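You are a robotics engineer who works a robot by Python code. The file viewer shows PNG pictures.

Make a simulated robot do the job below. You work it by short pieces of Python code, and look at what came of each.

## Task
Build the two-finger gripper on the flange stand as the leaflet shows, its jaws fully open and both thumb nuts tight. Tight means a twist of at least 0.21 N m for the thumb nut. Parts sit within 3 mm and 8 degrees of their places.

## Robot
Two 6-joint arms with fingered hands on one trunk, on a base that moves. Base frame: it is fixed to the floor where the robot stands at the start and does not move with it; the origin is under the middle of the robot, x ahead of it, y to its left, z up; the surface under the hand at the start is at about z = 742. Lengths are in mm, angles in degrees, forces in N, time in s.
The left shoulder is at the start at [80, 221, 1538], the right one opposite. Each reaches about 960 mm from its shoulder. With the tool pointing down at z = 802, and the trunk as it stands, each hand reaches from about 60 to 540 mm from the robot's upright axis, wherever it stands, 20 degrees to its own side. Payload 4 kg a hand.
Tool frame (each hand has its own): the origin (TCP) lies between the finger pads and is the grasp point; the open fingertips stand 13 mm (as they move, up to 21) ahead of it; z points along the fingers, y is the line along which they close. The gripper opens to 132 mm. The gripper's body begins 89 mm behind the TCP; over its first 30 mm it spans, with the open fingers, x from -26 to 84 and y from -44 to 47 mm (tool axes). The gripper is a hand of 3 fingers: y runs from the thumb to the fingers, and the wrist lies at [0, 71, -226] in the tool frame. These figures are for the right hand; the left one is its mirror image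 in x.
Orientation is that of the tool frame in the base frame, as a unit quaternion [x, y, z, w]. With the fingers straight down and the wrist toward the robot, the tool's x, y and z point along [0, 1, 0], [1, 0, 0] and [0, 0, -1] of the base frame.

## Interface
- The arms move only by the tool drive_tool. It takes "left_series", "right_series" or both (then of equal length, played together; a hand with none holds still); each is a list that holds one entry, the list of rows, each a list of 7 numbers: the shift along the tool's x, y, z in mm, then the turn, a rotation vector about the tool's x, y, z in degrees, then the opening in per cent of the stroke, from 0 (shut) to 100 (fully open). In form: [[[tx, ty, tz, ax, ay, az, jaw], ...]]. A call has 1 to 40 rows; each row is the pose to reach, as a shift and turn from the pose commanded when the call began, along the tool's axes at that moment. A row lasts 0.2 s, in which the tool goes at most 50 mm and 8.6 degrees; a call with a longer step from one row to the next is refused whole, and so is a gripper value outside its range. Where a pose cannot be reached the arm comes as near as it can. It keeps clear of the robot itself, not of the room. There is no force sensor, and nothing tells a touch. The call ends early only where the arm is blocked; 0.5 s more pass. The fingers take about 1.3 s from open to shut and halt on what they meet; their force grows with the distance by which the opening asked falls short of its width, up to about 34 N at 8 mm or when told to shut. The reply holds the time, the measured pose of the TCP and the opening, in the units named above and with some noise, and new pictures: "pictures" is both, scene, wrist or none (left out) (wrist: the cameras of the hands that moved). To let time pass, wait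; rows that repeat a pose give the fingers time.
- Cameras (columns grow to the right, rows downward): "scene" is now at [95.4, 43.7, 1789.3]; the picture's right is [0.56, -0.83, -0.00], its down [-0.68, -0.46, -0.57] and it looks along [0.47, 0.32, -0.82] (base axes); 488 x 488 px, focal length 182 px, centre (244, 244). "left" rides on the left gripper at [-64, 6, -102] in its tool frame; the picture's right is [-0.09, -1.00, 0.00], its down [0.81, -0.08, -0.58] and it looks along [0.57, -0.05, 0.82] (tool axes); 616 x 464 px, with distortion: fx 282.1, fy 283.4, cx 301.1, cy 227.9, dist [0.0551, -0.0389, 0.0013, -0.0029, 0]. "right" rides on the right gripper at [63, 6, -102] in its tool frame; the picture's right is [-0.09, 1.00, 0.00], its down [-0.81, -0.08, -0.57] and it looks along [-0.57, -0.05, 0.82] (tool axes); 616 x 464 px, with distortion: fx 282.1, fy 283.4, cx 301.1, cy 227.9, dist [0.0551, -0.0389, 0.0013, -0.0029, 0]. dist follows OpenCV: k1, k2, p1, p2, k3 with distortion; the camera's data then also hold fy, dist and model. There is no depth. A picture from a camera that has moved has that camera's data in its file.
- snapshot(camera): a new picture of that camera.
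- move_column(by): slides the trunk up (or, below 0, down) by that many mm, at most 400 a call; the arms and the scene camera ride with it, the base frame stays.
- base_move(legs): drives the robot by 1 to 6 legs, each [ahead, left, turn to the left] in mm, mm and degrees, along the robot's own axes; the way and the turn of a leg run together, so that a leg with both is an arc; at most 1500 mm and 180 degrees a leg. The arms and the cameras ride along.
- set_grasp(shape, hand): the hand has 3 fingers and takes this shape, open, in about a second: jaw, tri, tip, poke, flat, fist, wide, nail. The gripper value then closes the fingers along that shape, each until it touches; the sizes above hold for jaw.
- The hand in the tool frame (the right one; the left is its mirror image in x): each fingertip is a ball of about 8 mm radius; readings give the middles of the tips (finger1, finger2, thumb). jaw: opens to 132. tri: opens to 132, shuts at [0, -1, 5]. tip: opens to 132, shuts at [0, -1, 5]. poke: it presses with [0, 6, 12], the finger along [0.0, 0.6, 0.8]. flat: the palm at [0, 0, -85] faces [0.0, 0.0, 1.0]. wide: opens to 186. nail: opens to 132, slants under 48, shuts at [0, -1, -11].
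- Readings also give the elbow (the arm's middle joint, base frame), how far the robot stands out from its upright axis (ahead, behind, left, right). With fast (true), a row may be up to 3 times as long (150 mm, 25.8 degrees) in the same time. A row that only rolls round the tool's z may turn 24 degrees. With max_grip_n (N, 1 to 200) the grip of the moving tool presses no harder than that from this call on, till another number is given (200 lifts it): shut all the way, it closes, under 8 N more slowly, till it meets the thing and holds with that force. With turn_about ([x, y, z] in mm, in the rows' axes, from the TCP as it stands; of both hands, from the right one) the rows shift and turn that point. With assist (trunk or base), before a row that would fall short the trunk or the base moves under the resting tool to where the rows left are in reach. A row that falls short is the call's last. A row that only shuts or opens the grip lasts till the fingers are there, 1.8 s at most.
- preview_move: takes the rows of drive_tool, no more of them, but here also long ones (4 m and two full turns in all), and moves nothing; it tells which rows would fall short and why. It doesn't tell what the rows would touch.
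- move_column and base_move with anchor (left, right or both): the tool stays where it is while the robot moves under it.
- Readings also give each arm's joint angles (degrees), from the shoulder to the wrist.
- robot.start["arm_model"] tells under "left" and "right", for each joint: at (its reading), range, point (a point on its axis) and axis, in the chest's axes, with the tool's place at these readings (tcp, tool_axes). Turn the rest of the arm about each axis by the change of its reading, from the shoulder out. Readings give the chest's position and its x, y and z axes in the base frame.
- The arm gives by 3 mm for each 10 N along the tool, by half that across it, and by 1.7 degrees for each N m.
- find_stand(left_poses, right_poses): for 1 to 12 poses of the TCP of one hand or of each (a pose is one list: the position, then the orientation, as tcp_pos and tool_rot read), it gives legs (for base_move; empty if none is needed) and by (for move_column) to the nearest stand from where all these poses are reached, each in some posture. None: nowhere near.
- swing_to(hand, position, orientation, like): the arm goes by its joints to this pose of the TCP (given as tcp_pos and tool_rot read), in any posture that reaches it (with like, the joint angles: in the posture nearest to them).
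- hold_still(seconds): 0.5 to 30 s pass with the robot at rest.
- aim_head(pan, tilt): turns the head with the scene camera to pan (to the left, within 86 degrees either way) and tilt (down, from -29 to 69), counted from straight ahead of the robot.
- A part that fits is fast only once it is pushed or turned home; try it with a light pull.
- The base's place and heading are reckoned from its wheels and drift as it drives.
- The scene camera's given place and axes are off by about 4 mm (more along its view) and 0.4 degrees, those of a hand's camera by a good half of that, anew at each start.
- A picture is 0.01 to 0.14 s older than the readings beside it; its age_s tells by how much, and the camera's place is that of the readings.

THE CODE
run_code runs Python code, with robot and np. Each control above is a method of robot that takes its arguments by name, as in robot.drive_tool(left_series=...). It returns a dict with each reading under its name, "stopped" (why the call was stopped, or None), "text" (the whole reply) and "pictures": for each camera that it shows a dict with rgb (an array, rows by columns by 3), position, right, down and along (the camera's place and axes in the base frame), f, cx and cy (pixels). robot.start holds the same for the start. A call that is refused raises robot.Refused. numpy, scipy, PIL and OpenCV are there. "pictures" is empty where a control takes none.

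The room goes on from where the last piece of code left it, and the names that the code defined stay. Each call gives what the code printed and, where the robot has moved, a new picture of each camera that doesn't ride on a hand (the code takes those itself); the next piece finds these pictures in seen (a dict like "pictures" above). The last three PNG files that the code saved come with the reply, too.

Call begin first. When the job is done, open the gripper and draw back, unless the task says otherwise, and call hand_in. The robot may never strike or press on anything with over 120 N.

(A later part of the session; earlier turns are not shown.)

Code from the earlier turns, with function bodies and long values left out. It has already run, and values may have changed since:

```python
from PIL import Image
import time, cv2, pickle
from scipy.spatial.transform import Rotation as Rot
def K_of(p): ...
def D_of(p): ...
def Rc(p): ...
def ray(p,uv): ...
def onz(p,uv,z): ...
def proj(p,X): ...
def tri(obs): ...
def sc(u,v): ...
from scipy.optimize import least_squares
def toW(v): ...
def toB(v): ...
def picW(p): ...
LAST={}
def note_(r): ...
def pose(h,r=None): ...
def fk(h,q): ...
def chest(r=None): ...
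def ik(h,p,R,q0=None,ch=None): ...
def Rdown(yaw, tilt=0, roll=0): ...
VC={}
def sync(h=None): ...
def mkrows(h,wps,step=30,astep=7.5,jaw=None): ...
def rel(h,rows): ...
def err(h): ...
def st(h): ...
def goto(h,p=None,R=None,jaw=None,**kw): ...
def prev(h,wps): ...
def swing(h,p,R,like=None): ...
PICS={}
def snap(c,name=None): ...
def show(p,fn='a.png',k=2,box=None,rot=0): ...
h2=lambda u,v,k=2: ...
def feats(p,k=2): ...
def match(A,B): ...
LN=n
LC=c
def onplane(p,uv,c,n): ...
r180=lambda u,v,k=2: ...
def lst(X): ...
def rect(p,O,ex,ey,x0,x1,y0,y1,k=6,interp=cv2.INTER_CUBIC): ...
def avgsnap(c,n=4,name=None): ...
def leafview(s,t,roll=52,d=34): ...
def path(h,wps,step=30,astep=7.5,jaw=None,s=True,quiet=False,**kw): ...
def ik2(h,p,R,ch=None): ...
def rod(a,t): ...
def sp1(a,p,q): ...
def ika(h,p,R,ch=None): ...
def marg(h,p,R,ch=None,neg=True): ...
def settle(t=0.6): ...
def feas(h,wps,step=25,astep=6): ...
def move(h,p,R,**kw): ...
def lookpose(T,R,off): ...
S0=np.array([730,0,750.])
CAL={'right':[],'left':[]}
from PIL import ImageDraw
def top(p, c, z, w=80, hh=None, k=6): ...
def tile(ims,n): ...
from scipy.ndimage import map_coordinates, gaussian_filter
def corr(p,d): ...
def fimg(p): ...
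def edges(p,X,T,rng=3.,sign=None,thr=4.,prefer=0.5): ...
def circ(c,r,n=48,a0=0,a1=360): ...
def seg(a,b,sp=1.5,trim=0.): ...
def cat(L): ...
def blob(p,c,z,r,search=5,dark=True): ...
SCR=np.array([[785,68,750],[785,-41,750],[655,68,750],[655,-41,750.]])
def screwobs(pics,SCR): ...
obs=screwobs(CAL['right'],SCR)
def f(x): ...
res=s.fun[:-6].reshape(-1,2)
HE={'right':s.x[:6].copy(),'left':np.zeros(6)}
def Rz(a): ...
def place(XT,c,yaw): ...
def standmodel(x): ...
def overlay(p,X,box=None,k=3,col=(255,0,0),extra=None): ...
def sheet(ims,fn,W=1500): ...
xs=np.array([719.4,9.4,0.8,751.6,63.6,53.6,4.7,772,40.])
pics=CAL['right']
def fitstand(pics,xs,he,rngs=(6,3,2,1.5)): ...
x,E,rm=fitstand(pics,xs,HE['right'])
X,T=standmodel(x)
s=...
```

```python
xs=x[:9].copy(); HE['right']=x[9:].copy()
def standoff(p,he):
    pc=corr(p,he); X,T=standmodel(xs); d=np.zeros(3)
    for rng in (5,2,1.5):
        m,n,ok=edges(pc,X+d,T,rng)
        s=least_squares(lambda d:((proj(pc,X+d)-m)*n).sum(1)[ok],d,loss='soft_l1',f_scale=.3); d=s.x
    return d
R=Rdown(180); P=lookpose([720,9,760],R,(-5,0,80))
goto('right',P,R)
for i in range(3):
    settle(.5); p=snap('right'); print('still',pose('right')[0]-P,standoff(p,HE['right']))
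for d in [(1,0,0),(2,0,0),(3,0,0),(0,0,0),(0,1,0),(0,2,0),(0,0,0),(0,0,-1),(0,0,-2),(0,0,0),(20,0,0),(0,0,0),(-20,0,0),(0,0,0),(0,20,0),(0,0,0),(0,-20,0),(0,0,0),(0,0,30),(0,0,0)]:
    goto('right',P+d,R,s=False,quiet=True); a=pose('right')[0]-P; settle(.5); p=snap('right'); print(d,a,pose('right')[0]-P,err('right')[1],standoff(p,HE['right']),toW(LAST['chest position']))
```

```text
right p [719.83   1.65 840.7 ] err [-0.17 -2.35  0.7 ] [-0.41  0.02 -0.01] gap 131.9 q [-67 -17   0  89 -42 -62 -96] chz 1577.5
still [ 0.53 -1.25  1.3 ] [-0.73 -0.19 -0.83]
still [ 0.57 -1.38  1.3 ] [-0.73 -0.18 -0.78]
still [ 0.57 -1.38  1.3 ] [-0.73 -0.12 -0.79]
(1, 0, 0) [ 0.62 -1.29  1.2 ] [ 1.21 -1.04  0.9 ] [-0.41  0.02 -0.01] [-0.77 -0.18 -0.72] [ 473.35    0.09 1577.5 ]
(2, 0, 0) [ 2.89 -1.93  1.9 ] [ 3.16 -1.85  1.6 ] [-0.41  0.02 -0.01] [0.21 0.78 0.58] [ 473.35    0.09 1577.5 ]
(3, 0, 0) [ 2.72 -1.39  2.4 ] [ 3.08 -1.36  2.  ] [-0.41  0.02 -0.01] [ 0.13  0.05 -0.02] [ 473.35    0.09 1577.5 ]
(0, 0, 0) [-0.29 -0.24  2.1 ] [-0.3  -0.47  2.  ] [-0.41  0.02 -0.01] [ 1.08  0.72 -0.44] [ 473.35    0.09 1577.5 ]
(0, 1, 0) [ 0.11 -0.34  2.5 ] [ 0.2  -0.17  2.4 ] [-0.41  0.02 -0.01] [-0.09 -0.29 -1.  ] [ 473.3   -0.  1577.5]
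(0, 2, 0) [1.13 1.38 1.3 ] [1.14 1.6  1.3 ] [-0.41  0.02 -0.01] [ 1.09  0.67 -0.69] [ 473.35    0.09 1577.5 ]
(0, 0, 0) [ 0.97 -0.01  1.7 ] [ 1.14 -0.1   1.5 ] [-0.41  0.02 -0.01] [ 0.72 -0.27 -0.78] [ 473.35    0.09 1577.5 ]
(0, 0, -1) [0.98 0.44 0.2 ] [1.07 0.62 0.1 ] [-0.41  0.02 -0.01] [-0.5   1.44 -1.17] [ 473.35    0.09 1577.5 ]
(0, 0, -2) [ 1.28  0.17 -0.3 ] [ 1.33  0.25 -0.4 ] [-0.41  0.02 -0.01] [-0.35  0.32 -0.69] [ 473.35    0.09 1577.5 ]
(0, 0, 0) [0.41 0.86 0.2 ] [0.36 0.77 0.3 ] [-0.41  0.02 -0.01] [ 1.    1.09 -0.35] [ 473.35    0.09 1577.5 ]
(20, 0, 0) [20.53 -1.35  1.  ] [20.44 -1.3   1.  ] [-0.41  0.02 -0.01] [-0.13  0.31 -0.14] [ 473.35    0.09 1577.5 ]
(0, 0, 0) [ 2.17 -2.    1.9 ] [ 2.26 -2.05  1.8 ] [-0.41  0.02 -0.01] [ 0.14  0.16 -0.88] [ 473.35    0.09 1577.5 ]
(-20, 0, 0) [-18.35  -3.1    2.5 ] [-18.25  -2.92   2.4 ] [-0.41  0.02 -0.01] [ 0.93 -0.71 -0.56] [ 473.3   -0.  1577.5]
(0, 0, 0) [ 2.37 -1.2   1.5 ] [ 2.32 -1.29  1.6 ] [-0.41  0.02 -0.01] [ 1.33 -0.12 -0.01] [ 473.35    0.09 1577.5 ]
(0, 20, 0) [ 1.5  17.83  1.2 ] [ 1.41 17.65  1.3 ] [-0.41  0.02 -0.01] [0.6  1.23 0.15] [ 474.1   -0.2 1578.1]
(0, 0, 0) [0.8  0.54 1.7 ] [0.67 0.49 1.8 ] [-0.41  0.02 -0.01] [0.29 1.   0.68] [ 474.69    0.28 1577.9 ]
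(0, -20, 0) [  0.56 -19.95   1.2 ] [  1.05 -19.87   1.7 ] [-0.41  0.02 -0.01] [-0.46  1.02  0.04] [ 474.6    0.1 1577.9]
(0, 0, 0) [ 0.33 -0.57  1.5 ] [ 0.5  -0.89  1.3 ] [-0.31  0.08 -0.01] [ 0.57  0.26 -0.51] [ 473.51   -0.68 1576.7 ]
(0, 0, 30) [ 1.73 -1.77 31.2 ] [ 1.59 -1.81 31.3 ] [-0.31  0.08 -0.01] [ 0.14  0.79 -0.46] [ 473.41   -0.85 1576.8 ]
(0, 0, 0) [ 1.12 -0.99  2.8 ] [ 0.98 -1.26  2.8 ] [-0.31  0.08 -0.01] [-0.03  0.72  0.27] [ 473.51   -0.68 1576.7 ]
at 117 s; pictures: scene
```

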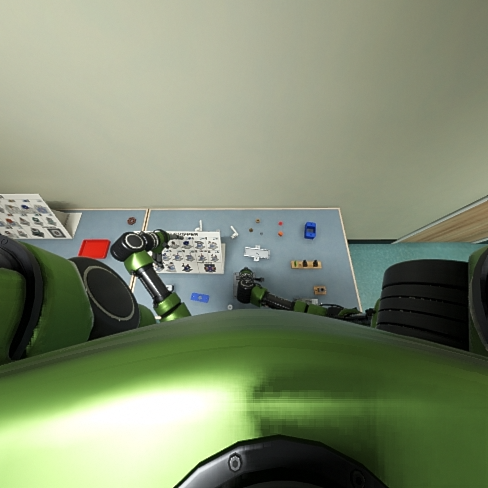

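```python
def trial(d,**kw):
    goto('right',P+d,R,s=False,quiet=True,**kw); settle(.5); p=snap('right'); so=standoff(p,HE['right'])
    cam=p['position']-R@np.array([63,6,-102.])
    print(d,'tcp',pose('right')[0]-P-d,'cam-tcp',cam-pose('right')[0],'true',cam-so-P-d,'along',p['along']*100,LAST['right_joint angles'])
for d in [(0,0,0),(0,0,0),(0,0,0),(0,0,0),(.3,0,0),(.6,0,0),(.9,0,0),(1.2,0,0),(0,0,0),(0,0,-3),(0,0,-6),(0,0,-9),(0,0,0)]: trial(np.array(d))
```

```text
[0 0 0] tcp [ 0.93 -1.35  2.8 ] cam-tcp [-0.12 -1.13 -0.6 ] true [ 0.88 -3.16  1.94] along [  5.47  56.95 -82.01] [-67.0, -16.6, 0.0, 89.0, -42.2, -62.1, -96.0]
[0 0 0] tcp [ 0.98 -1.26  2.9 ] cam-tcp [-0.17 -1.22 -0.7 ] true [ 0.86 -3.15  1.95] along [  5.47  56.96 -82.01] [-67.0, -16.6, 0.0, 89.0, -42.2, -62.1, -96.0]
[0 0 0] tcp [ 0.98 -1.26  2.9 ] cam-tcp [-0.17 -1.22 -0.7 ] true [ 0.86 -3.16  1.96] along [  5.47  56.96 -82.01] [-67.0, -16.6, 0.0, 89.0, -42.2, -62.1, -96.0]
[0 0 0] tcp [ 0.98 -1.26  2.9 ] cam-tcp [-0.17 -1.22 -0.7 ] true [ 0.86 -3.18  1.98] along [  5.47  56.96 -82.01] [-67.0, -16.6, 0.0, 89.0, -42.2, -62.1, -96.0]
[0.3 0.  0. ] tcp [ 0.78 -0.86  2.3 ] cam-tcp [ 0.84 -0.17 -1.2 ] true [ 0.82 -2.59  1.49] along [  5.42  56.88 -82.06] [-67.0, -16.5, 0.0, 88.8, -42.3, -62.1, -96.0]
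[0.6 0.  0. ] tcp [ 0.25 -1.08  0.2 ] cam-tcp [1.66 0.3  0.6 ] true [ 1.05 -2.3   1.05] along [  5.42  56.88 -82.07] [-66.9, -16.4, 0.0, 88.7, -42.3, -62.0, -96.0]
[0.9 0.  0. ] tcp [ 0.63 -0.87  3.  ] cam-tcp [ 1.61  0.21 -1.6 ] true [ 1.6  -1.52  2.06] along [  5.38  56.68 -82.21] [-66.8, -16.4, 0.0, 88.8, -42.2, -62.0, -96.2]
[1.2 0.  0. ] tcp [1.07 0.1  2.  ] cam-tcp [ 1.55 -0.55 -0.9 ] true [ 1.98 -1.31  1.78] along [  5.37  56.66 -82.22] [-66.7, -16.3, 0.0, 88.7, -42.2, -61.9, -96.3]
[0 0 0] tcp [0.48 0.14 0.3 ] cam-tcp [ 1.4  -1.04  1.2 ] true [ 1.53 -1.02  1.42] along [  5.45  56.65 -82.23] [-67.0, -16.3, 0.0, 88.6, -42.3, -62.1, -96.0]
[ 0  0 -3] tcp [ 2.03 -2.05  1.4 ] cam-tcp [ 0.02  1.06 -0.6 ] true [ 2.18 -1.23  1.92] along [  5.35  56.68 -82.21] [-66.9, -16.2, 0.0, 88.0, -42.4, -61.7, -95.7]
[ 0  0 -6] tcp [ 0.16 -0.03  0.7 ] cam-tcp [ 0.81 -1.29 -0.4 ] true [ 1.47 -1.34  1.45] along [  5.39  56.74 -82.17] [-67.1, -16.0, 0.0, 87.3, -42.6, -61.4, -95.2]
[ 0  0 -9] tcp [ 1.48 -0.73  2.1 ] cam-tcp [ 0.11  1.23 -0.8 ] true [ 2.23 -1.41  1.81] along [  5.29  56.87 -82.08] [-67.0, -15.7, 0.0, 86.6, -42.8, -61.0, -94.9]
[0 0 0] tcp [ 1.19 -0.01  1.8 ] cam-tcp [-0.71 -1.16  0.1 ] true [ 1.24 -1.24  1.55] along [  5.49  56.91 -82.04] [-67.1, -16.3, 0.0, 88.7, -42.2, -62.2, -96.0]
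at 129 s; pictures: scene
```

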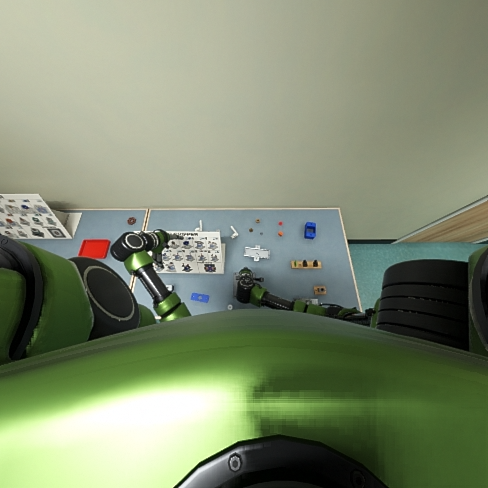

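```python
# nominal mount from averages of the calibration views
def mount(pics):
    ts=[];rs=[]
    for p in pics:
        tp,tR=p['tcp']; ts.append(tR.T@(p['position']-tp)); rs.append(tR.T@Rc(p))
    ts=np.array(ts); Rm=Rot.from_matrix(np.array(rs)); mean=Rm.mean()
    print(ts.mean(0),ts.std(0),np.degrees((Rm*mean.inv()).as_rotvec()).std(0))
    return ts.mean(0),mean.as_matrix()
MT={'right':mount(CAL['right'])}
def atpose(p,h,tp,tR):
    q=dict(p); t,Rm=MT[h]; q['position']=tp+tR@t; q['right'],q['down'],q['along']=(tR@Rm).T; return q
def fkW(h,r=None):
    r=r or LAST; cp,cR=chest(r); a,b,_=fk(h,r[h+'_joint angles']); return cp+cR@a,cR@b
def trial(d,**kw):
    goto('right',P+d,R,s=False,quiet=True,**kw); settle(.5); p=snap('right'); so=standoff(atpose(p,'right',*VC['right']),HE['right'])
    print(d,'true err',-so,'tcp',pose('right')[0]-P-d,'fk',fkW('right')[0]-P-d,'rot',err('right')[1],toW(LAST['chest position']))
for d in [(0,0,0),(.3,0,0),(.6,0,0),(.9,0,0),(1.2,0,0),(0,0,0),(0,.5,0),(0,1,0),(0,2,0),(0,1,0),(0,0,0),(0,0,-3),(0,0,-6),(0,0,-9),(0,0,0),(20,0,0),(0,0,0),(0,-20,0),(0,0,0),(0,0,30),(0,0,0)]: trial(np.array(d))
```

```text
[  63.56    5.3  -101.84] [0.84 0.74 0.79] [0.08 0.08 0.08]
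[0 0 0] true err [ 0.86 -1.42  1.37] tcp [ 1.19 -0.01  1.8 ] fk [-2.85 -2.31  1.58] rot [-0.31  0.08 -0.01] [ 473.51   -0.68 1576.7 ]
[0.3 0.  0. ] true err [ 0.56 -1.43  1.37] tcp [ 0.84 -0.1   1.8 ] fk [-3.15 -2.31  1.58] rot [-0.31  0.08 -0.01] [ 473.51   -0.68 1576.7 ]
[0.6 0.  0. ] true err [ 0.26 -1.41  1.37] tcp [ 0.59 -0.01  1.8 ] fk [-3.45 -2.31  1.58] rot [-0.31  0.08 -0.01] [ 473.51   -0.68 1576.7 ]
[0.9 0.  0. ] true err [ 0.63 -1.09  2.17] tcp [0.3  0.44 2.  ] fk [-3.11 -2.18  2.18] rot [-0.31  0.08 -0.01] [ 473.51   -0.68 1576.7 ]
[1.2 0.  0. ] true err [ 0.92 -1.83  1.71] tcp [ 1.45 -0.45  3.  ] fk [-2.54 -2.32  2.2 ] rot [-0.31  0.08 -0.01] [ 473.51   -0.68 1576.7 ]
[0 0 0] true err [ 1.1  -1.36  2.12] tcp [ 0.81 -0.94  2.3 ] fk [-2.61 -1.89  2.18] rot [-0.31  0.08 -0.01] [ 473.51   -0.68 1576.7 ]
[0.  0.5 0. ] true err [ 1.08 -1.86  2.09] tcp [ 0.81 -1.44  2.2 ] fk [-2.61 -2.39  2.18] rot [-0.31  0.08 -0.01] [ 473.51   -0.68 1576.7 ]
[0 1 0] true err [ 0.64 -1.07  1.78] tcp [0.88 0.74 1.5 ] fk [-2.98 -1.55  1.91] rot [-0.31  0.08 -0.01] [ 473.51   -0.68 1576.7 ]
[0 2 0] true err [ 0.2  -0.83  1.58] tcp [0.37 1.14 1.5 ] fk [-3.8  -2.02  1.19] rot [-0.31  0.08 -0.01] [ 473.51   -0.68 1576.7 ]
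[0 1 0] true err [ 0.54 -0.96  1.87] tcp [1.06 0.87 2.4 ] fk [-3.23 -2.15  2.03] rot [-0.31  0.08 -0.01] [ 473.51   -0.68 1576.7 ]
[0 0 0] true err [ 1.15 -1.85  1.59] tcp [ 0.78 -0.36  2.1 ] fk [-2.67 -2.98  1.71] rot [-0.31  0.08 -0.01] [ 473.51   -0.68 1576.7 ]
[ 0  0 -3] true err [ 0.77 -1.6   2.32] tcp [ 0.23 -0.75  2.3 ] fk [-2.78 -2.67  2.33] rot [-0.31  0.08 -0.01] [ 473.51   -0.68 1576.7 ]
[ 0  0 -6] true err [ 1.14 -1.99  1.85] tcp [ 0.62 -1.29  1.6 ] fk [-2.5  -3.01  1.8 ] rot [-0.31  0.08 -0.01] [ 473.51   -0.68 1576.7 ]
[ 0  0 -9] true err [ 0.59 -1.9   2.14] tcp [-0.56 -0.33  3.4 ] fk [-2.64 -2.73  2.44] rot [-0.31  0.08 -0.01] [ 473.51   -0.68 1576.7 ]
[0 0 0] true err [ 0.16 -2.59  1.76] tcp [ 0.54 -1.02  2.4 ] fk [-3.75 -3.06  1.82] rot [-0.31  0.08 -0.01] [ 473.51   -0.68 1576.7 ]
[20  0  0] true err [ 0.89 -2.22  1.84] tcp [-0.62 -0.74  1.4 ] fk [-2.47 -2.88  2.11] rot [-0.31  0.08 -0.01] [ 473.64   -0.64 1576.7 ]
[0 0 0] true err [ 0.73 -2.49  2.2 ] tcp [ 1.2  -1.49  2.8 ] fk [-2.73 -3.39  2.52] rot [-0.31  0.08 -0.01] [ 473.46   -0.77 1576.8 ]
[  0 -20   0] true err [ 0.86 -2.02  1.82] tcp [ 1.07 -0.9   2.  ] fk [-1.67 -2.67  3.24] rot [-0.31  0.08 -0.01] [ 474.74   -1.33 1577.4 ]
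[0 0 0] true err [ 0.74 -2.52  2.44] tcp [0.53 0.45 2.9 ] fk [-1.47 -2.3   3.71] rot [-0.26 -0.02 -0.01] [ 474.79    0.45 1578.  ]
[ 0  0 30] true err [ 0.28 -3.68  2.58] tcp [-0.45 -1.18  3.4 ] fk [-2.43 -3.53  4.08] rot [-0.26 -0.02 -0.01] [ 474.01   -0.38 1578.  ]
[0 0 0] true err [ 1.04 -3.73  3.15] tcp [ 1.09 -2.11  3.2 ] fk [-2.   -4.53  4.35] rot [-0.26 -0.02 -0.01] [ 474.05   -0.29 1577.9 ]
at 152 s; pictures: scene
```

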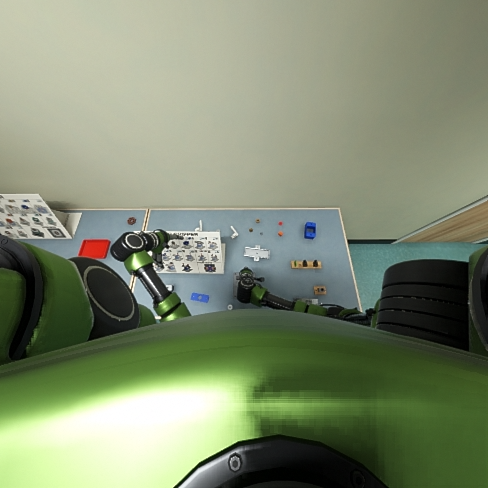

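```python
LOG=[]; EPOCH=[0]
def note_(r):
    LAST.clear(); LAST.update({k:v for k,v in r.items() if k!='pictures'})
    d={k:v for k,v in LAST.items() if k!='text'}; d['epoch']=EPOCH[0]; LOG.append(d); return r
CAMLOG=[]
def snap(c,name=None):
    p=picW(robot.snapshot(camera=c)['pictures'][c])
    if c!='scene':
        p['tcp']=pose(c); p['h']=c; p['rd']=LOG[-1]; p['li']=len(LOG)-1
        if not CAMLOG or CAMLOG[-1][0]!=p['li'] or CAMLOG[-1][1]!=c: CAMLOG.append((p['li'],c,p['position'].copy(),Rc(p)))
    if name: PICS[name]=p
    return p
def leafdist(X):
    X=np.atleast_2d(X)
    dv=np.maximum(122-X[:,1],X[:,1]-560); dz=X[:,2]-1008; db=X[:,0]-975; df=(X-LC)@LN
    D=np.c_[dv,dz,db,df]; pos=np.maximum(D,0)
    return np.where((D>0).any(1),np.maximum(D.max(1),np.hypot(pos[:,0],pos[:,1:].max(1))),D.max(1))
def spheres(h,p,R,q,gap=132,ch=None):
    sx=1 if h=='right' else -1; g=gap/2+9
    L=[((0,-g,4),10),((12,g,4),10),((-12,g,4),10),((0,-g*.8-15,-40),16),((12,g*.8+15,-40),16),((-12,g*.8+15,-40),16),((0,0,-110),55),((sx*63,6,-112),28),((0,30,-160),55),((0,71,-226),65)]
    X=[p+R@np.array(a,float) for a,_ in L]; r=[b for _,b in L]
    if q is not None:
        cp,cR=ch or chest(); pts=[cp+cR@x for x in fk(h,q)[2]]
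        for t in (0,.25,.5,.75): X.append(pts[3]+(pts[5]-pts[3])*t); r.append(65 if t<.3 else 50)
    return np.array(X),np.array(r)
def clear(h,p,R,q,gap=None,ch=None):
    X,r=spheres(h,p,R,q,LAST[h+'_finger_gap'] if gap is None else gap,ch)
    return min((leafdist(X)-r).min(),(1235-X[:,0]-r).min())
def feas(h,wps,step=25,astep=6,chk=True):
    sync(h); rows=mkrows(h,wps,step,astep); q=np.array(LAST[h+'_joint angles']); mm=999; cl=999
    for p,R,_ in rows:
        o=ika(h,p,R)
        if not o: return -99
        mg,qq=min(o,key=lambda x:np.abs(x[1]-q).max())
        if np.abs(qq-q).max()>60: return -98
        q=qq; mm=min(mm,mg); cl=min(cl,clear(h,p,R,q))
    if chk and cl<12: print('clearance',round(cl)); return -97
    return mm
def go(h,p,R=None,**kw):
    R=pose(h)[1] if R is None else R
    m=feas(h,[(p,R)]); assert m>0.5,('infeasible',m)
    return goto(h,p,R,**kw)
SV={}
def survey(h,name,T,views):
    for yaw,tl,rl,off in views:
        R=Rdown(yaw,tl,rl); P=lookpose(T,R,off); m=feas(h,[(P,R)])
        if m<1: print('skip',name,yaw,m); continue
        goto(h,P,R,quiet=True); settle(.5); SV.setdefault(name,[]).append(avgsnap(h,3)); print(name,yaw,pose(h)[0])
go('right',[700,-150,900],Rdown(180))
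survey('right','plate',[625,-350,750],[(180,0,0,(0,0,130)),(135,0,0,(0,0,130)),(90,0,0,(0,0,130)),(60,0,0,(0,0,130))])
survey('right','rack',[847,-372,760],[(90,0,0,(0,0,110)),(135,0,0,(0,0,110)),(180,0,0,(0,0,110))])
show(SV['plate'][0],'a.png'); show(SV['plate'][2],'b.png'); show(SV['rack'][0],'c.png')
```

```text
right p [ 697.55 -146.98  901.6 ] err [-2.45  3.02  1.6 ] [-0.12  0.2  -0.01] gap 131.9 q [ -45  -40    0  112  -37  -49 -116] chz 1577.9
skip plate 180 -98
skip plate 135 -98
STOPPED None [('right hand out of reach, approached as far as the arm can', "row 10 (row 10: the arm would meet the robot's body; short by 17.0 mm and 7.0 degrees)")]
right p [ 645.65 -302.52  882.9 ] err [20.65 47.48  2.9 ] [ 0.2  -0.17 21.39] gap 131.9 q [  14  -44    0  110  -43  -50 -101] chz 1578.0
Traceback (most recent call last):
  File "code26", line 51, in <module>
    survey('right','plate',[625,-350,750],[(180,0,0,(0,0,130)),(135,0,0,(0,0,130)),(90,0,0,(0,0,130)),(60,0,0,(0,0,130))])
    ~~~~~~^^^^^^^^^^^^^^^^^^^^^^^^^^^^^^^^^^^^^^^^^^^^^^^^^^^^^^^^^^^^^^^^^^^^^^^^^^^^^^^^^^^^^^^^^^^^^^^^^^^^^^^^^^^^^^^^
  File "code26", line 49, in survey
    goto(h,P,R,quiet=True); settle(.5); SV.setdefault(name,[]).append(avgsnap(h,3)); print(name,yaw,pose(h)[0])
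    ~~~~^^^^^^^^^^^^^^^^^^
  File "code6", line 38, in goto
    def goto(h,p=None,R=None,jaw=None,**kw): return path(h,[(p,R,jaw)],**kw)
                                                    ~~~~^^^^^^^^^^^^^^^^^^^^
  File "code16", line 13, in path
    print('STOPPED',r['stopped'],[(k,r[k]) for k in odd]); st(h); raise RuntimeError('stopped')
                                                                  ^^^^^^^^^^^^^^^^^^^^^^^^^^^^^
RuntimeError: stopped
at 156 s; pictures: scene
```

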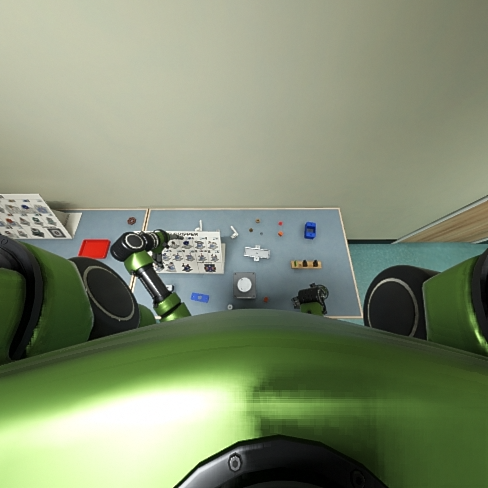

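```python
go('right',[780,-330,900],Rdown(110))
survey('right','rack',[847,-372,760],[(90,0,0,(0,0,110)),(135,0,0,(0,0,110)),(180,0,0,(0,0,110))])
survey('right','rail',[921,-74,750],[(180,0,0,(0,0,100)),(140,0,0,(0,0,100)),(100,0,0,(0,0,100))])
show(SV['rack'][0],'a.png'); show(SV['rack'][-1],'b.png'); show(SV['rail'][0],'c.png')
```

```text
right p [ 781.48 -330.35  898.7 ] err [ 1.48 -0.35 -1.3 ] [ 0.34 -0.02  0.41] gap 131.9 q [  12  -25    0  105  -38  -62 -110] chz 1577.5
rack 90 [ 846.78 -373.91  868.9 ]
rack 135 [ 846.75 -369.7   869.9 ]
skip rack 180 -98
rail 180 [920.43 -73.29 851.5 ]
rail 140 [919.89 -73.24 851.7 ]
rail 100 [920.84 -74.65 850.3 ]
at 170 s; pictures: scene, a.png, b.png, c.png
```

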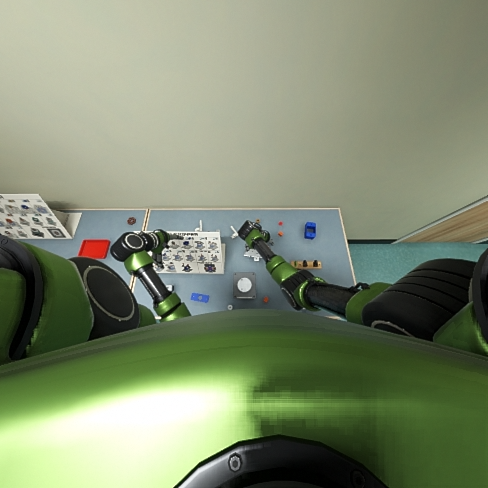

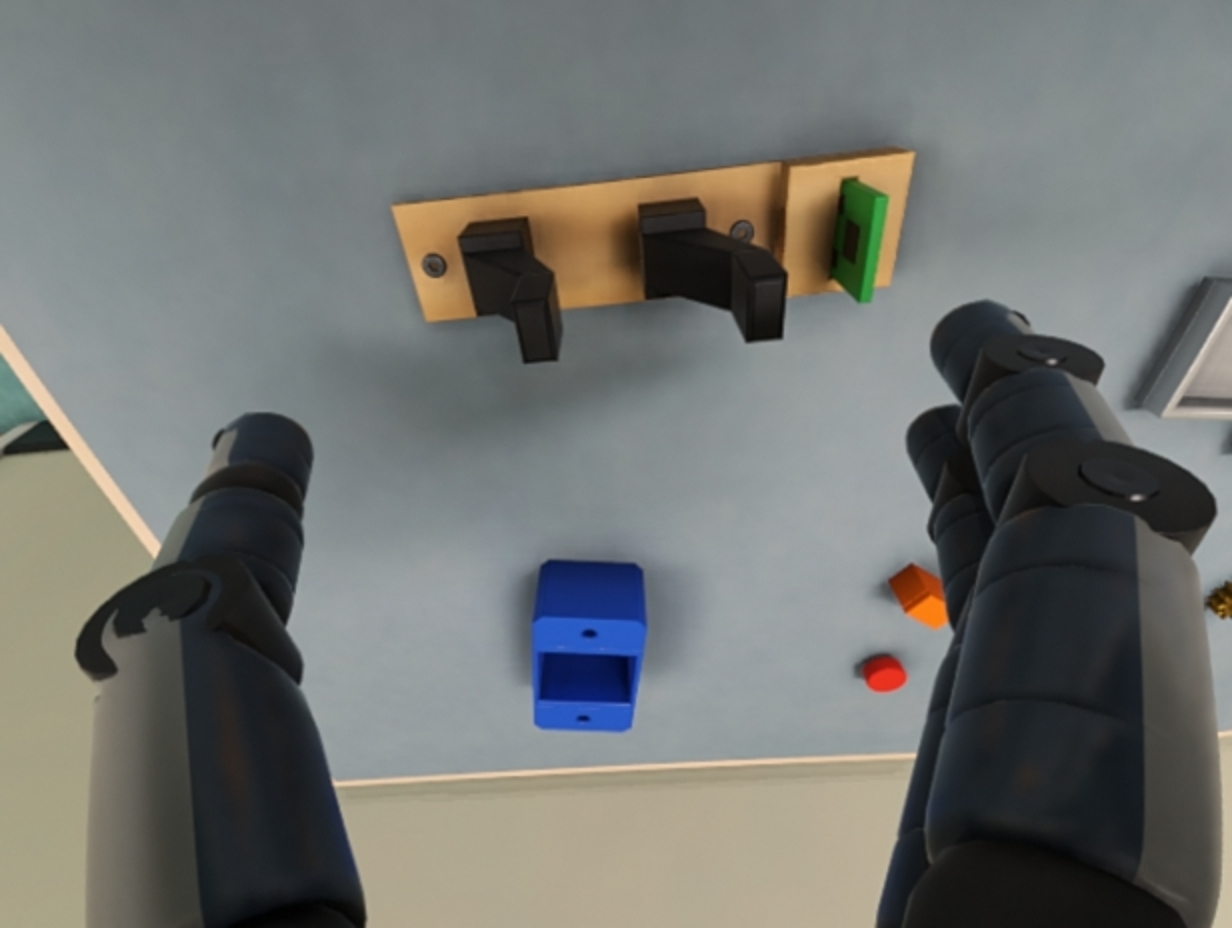

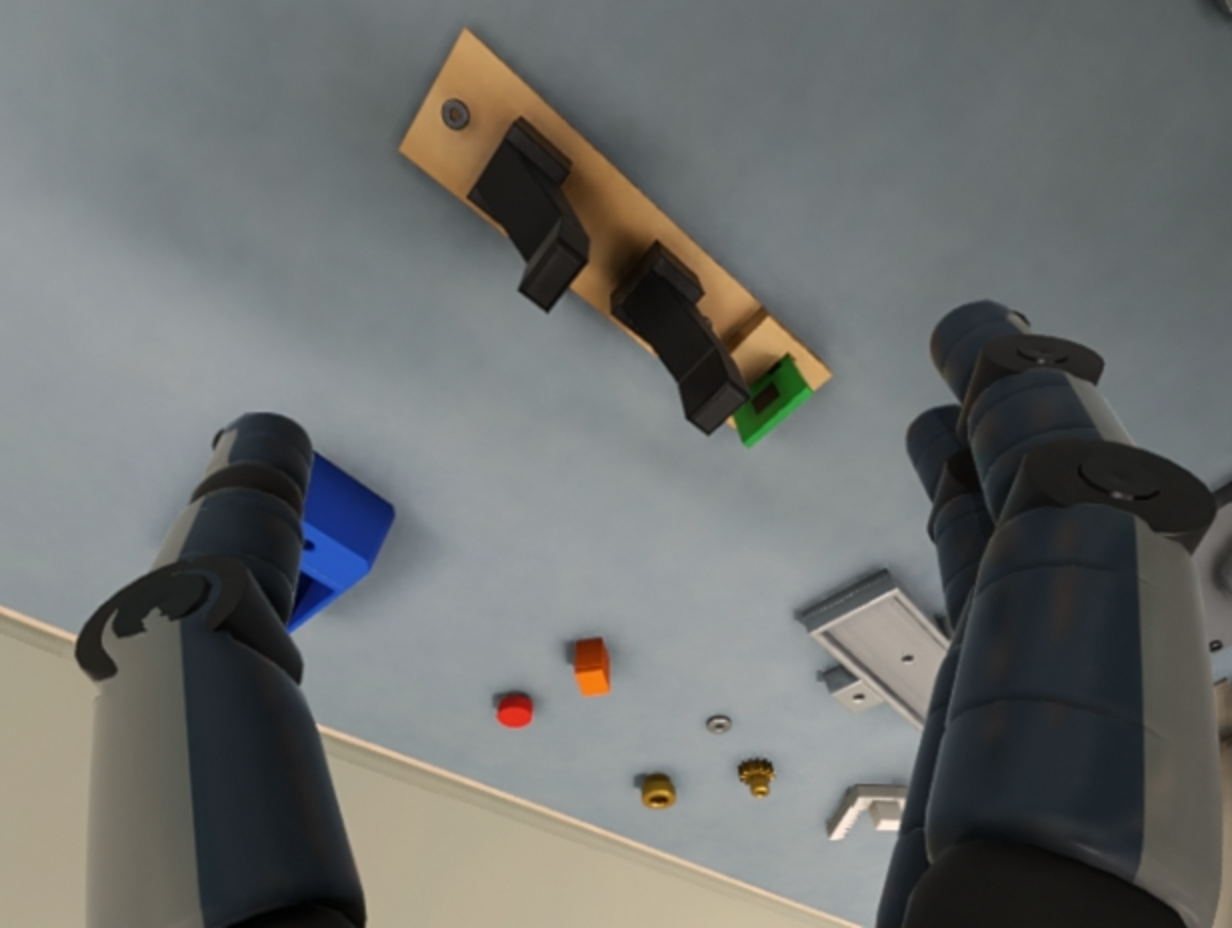

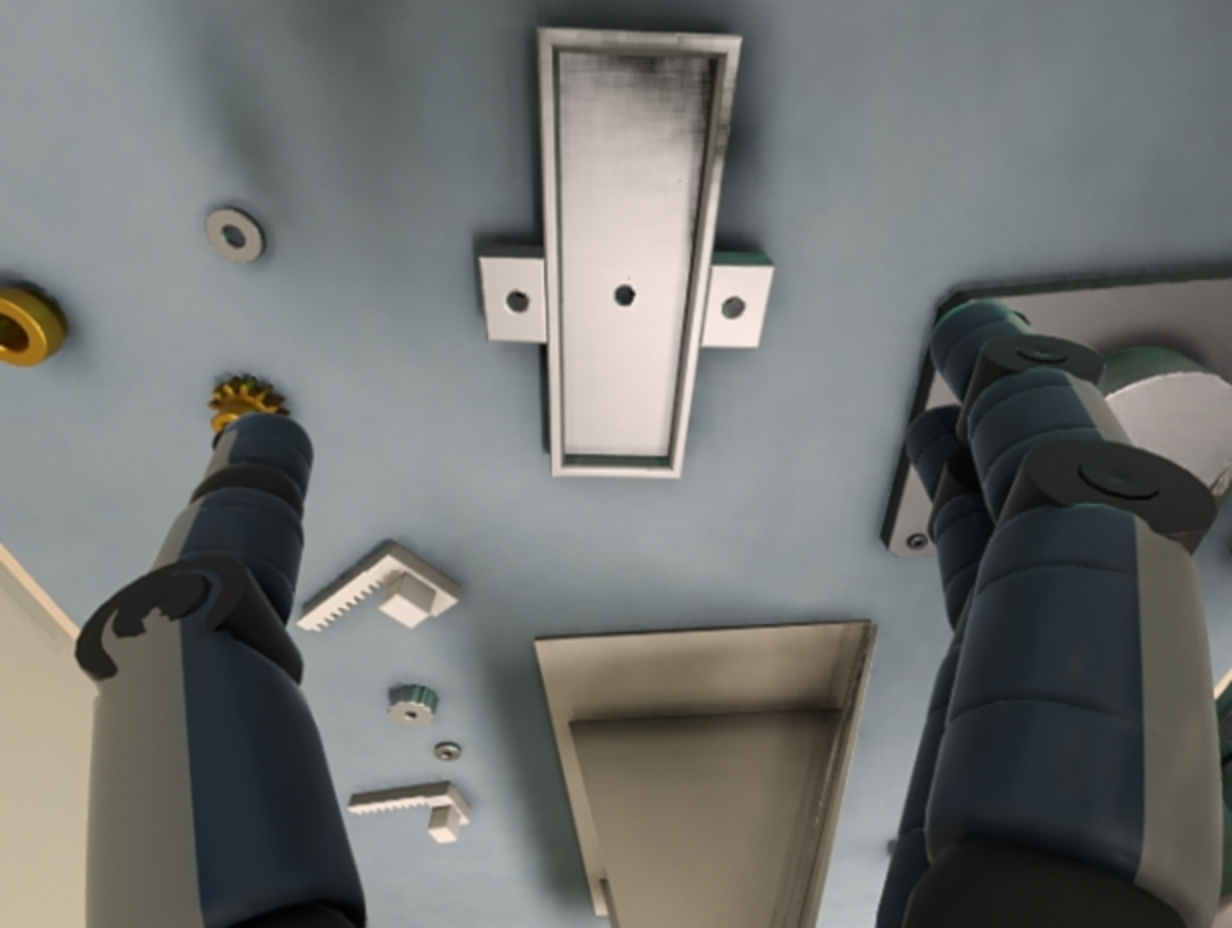

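```python
p=corr(SV['rail'][0],HE['right'])
for n,uv,z in [('washer1',(235,235),745),('bush',(15,330),755),('pinion',(248,395),748),('rack1',(405,595),760),('nut2',(412,712),754),('washer2',(448,750),745),('rack2',(443,828),760),('leafback',(536,639),742),('leaffront',(875,622),742),('rail',(625,294),746)]:
    print(n,onz(p,h2(*uv),z))
p=corr(SV['rack'][0],HE['right'])
for n,uv,z in [('house',(588,675),782),('cap',(884,675),752),('pad2',(925,600),755)]:
    print(n,onz(p,h2(*uv),z))
go('right',[920,-150,1000],Rdown(130))
go('left',[780,330,1130],Rdown(170))
print(LAST['left_elbow'],LAST['right_elbow'])
```

```text
washer1 [1044.35  -96.25  745.  ]
bush [1131.21  -72.44  755.  ]
pinion [1064.5   -37.04  748.  ]
rack1 [1027.35   70.3   760.  ]
nut2 [1053.97  179.2   754.  ]
washer2 [1047.73  240.4   745.  ]
rack2 [1065.27  318.15  760.  ]
leafback [973.14 132.55 742.  ]
leaffront [781.48 130.33 742.  ]
rail [911.93 -67.43 746.  ]
house [1054.77 -400.04  782.  ]
cap [1109.31 -221.97  752.  ]
pad2 [1037.94 -215.04  755.  ]
right p [ 917.13 -149.58  999.3 ] err [-2.87  0.42 -0.7 ] [-0.38  0.31  0.24] gap 131.9 q [ -22   -6    0  106  -38  -87 -111] chz 1576.9
left p [ 780.27  330.24 1128.9 ] err [ 0.27  0.24 -1.1 ] [-0.25  0.26 -0.02] gap 131.7 q [ 38 -24   0 144  29 -91 139] chz 1577.9
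[340.6, 346.8, 1218.6] [593.8, 62.5, 1202.8]
at 173 s; pictures: scene
```

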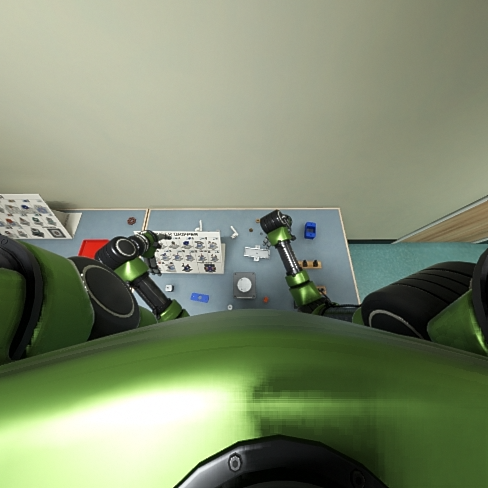

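```python
def column(by):
    r=note_(robot.move_column(by=by)); EPOCH[0]+=1; settle(.5); sync()
    if r['stopped']: print(r['text'])
    print('chest',toW(LAST['chest position']),LAST['trunk travel left (down, up)'])
go('left',[735,330,1120],Rdown(170))
go('right',[950,-200,1080],Rdown(130))
column(-170)
survey('right','house',[1055,-400,770],[(100,0,0,(0,0,100)),(140,0,0,(0,0,100)),(165,0,0,(0,0,100))])
survey('right','cap',[1073,-218,750],[(160,0,0,(0,0,70)),(130,0,0,(0,0,70)),(100,0,0,(0,0,70))])
survey('right','pinion',[1080,-65,750],[(110,0,0,(0,0,70)),(145,0,0,(0,0,70)),(180,0,0,(0,0,70))])
show(SV['house'][0],'a.png'); show(SV['cap'][0],'b.png'); show(SV['pinion'][-1],'c.png')
```

```text
STOPPED None [('left hand out of reach, approached as far as the arm can', "row 1 (row 1: the arm would meet the robot's body; short by 12.0 mm and 0.0 degrees)")]
left p [ 768.58  331.25 1126.8 ] err [33.58  1.25  6.8 ] [ 0.31 -0.11 -0.18] gap 131.7 q [ 40 -26   0 144  30 -90 137] chz 1577.9
Traceback (most recent call last):
  File "code29", line 6, in <module>
    go('left',[735,330,1120],Rdown(170))
    ~~^^^^^^^^^^^^^^^^^^^^^^^^^^^^^^^^^^
  File "code26", line 43, in go
    return goto(h,p,R,**kw)
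  File "code6", line 38, in goto
    def goto(h,p=None,R=None,jaw=None,**kw): return path(h,[(p,R,jaw)],**kw)
                                                    ~~~~^^^^^^^^^^^^^^^^^^^^
  File "code16", line 13, in path
    print('STOPPED',r['stopped'],[(k,r[k]) for k in odd]); st(h); raise RuntimeError('stopped')
                                                                  ^^^^^^^^^^^^^^^^^^^^^^^^^^^^^
RuntimeError: stopped
at 174 s; pictures: scene
```

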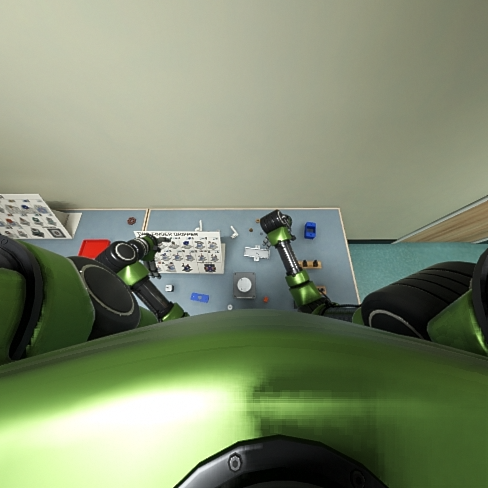

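```python
def column(by,zmin=830):
    cp,cR=chest()
    for h in ('left','right'):
        p,R=pose(h); q=LAST[h+'_joint angles']
        for t in np.linspace(0,by,6):
            d=np.array([0,0,t]); c=clear(h,p+d,R,q,ch=(cp+d,cR)); assert c>15,(h,'leaflet',c)
        assert by>0 or p[2]+by>zmin,(h,'low')
    r=note_(robot.move_column(by=float(by))); EPOCH[0]+=1; settle(.5); sync()
    if r['stopped']: print(r['text'])
    print('chest',toW(LAST['chest position']),LAST['trunk travel left (down, up)'])
go('left',[780,450,1120],Rdown(200))
go('left',[670,600,1140],Rdown(220))
go('right',[950,-200,1080],Rdown(130))
column(-170)
survey('right','house',[1055,-400,770],[(100,0,0,(0,0,100)),(140,0,0,(0,0,100)),(165,0,0,(0,0,100))])
survey('right','cap',[1073,-218,750],[(160,0,0,(0,0,70)),(130,0,0,(0,0,70)),(100,0,0,(0,0,70))])
survey('right','pinion',[1080,-65,750],[(110,0,0,(0,0,70)),(145,0,0,(0,0,70)),(180,0,0,(0,0,70))])
show(SV['house'][0],'a.png'); show(SV['cap'][0],'b.png'); show(SV['pinion'][-1],'c.png')
```

```text
left p [ 780.27  449.95 1120.4 ] err [ 0.27 -0.05  0.4 ] [-0.25 -0.06  0.16] gap 131.7 q [ 52 -14   0 135  20 -86 153] chz 1577.0
left p [ 669.84  599.05 1141.4 ] err [-0.16 -0.95  1.4 ] [-0.27  0.22 -0.01] gap 131.7 q [ 80   0   0 125  24 -92 149] chz 1579.0
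right p [ 950.01 -201.26 1079.8 ] err [ 0.01 -1.26 -0.2 ] [0.11 0.01 0.14] gap 131.9 q [ -12   -1    0  115  -34  -92 -126] chz 1577.5
chest [ 475.76    0.16 1409.4 ] [-660.0, 180.0]
house 100 [1055.09 -399.84  868.8 ]
house 140 [1055.34 -400.65  869.3 ]
skip house 165 -98
cap 160 [1071.27 -218.39  820.6 ]
cap 130 [1073.87 -217.97  821.6 ]
cap 100 [1072.99 -217.27  818.4 ]
pinion 110 [1080.26  -64.73  819.6 ]
pinion 145 [1081.07  -66.4   822.5 ]
pinion 180 [1078.62  -64.19  818.1 ]
at 202 s; pictures: scene, a.png, b.png, c.png
```

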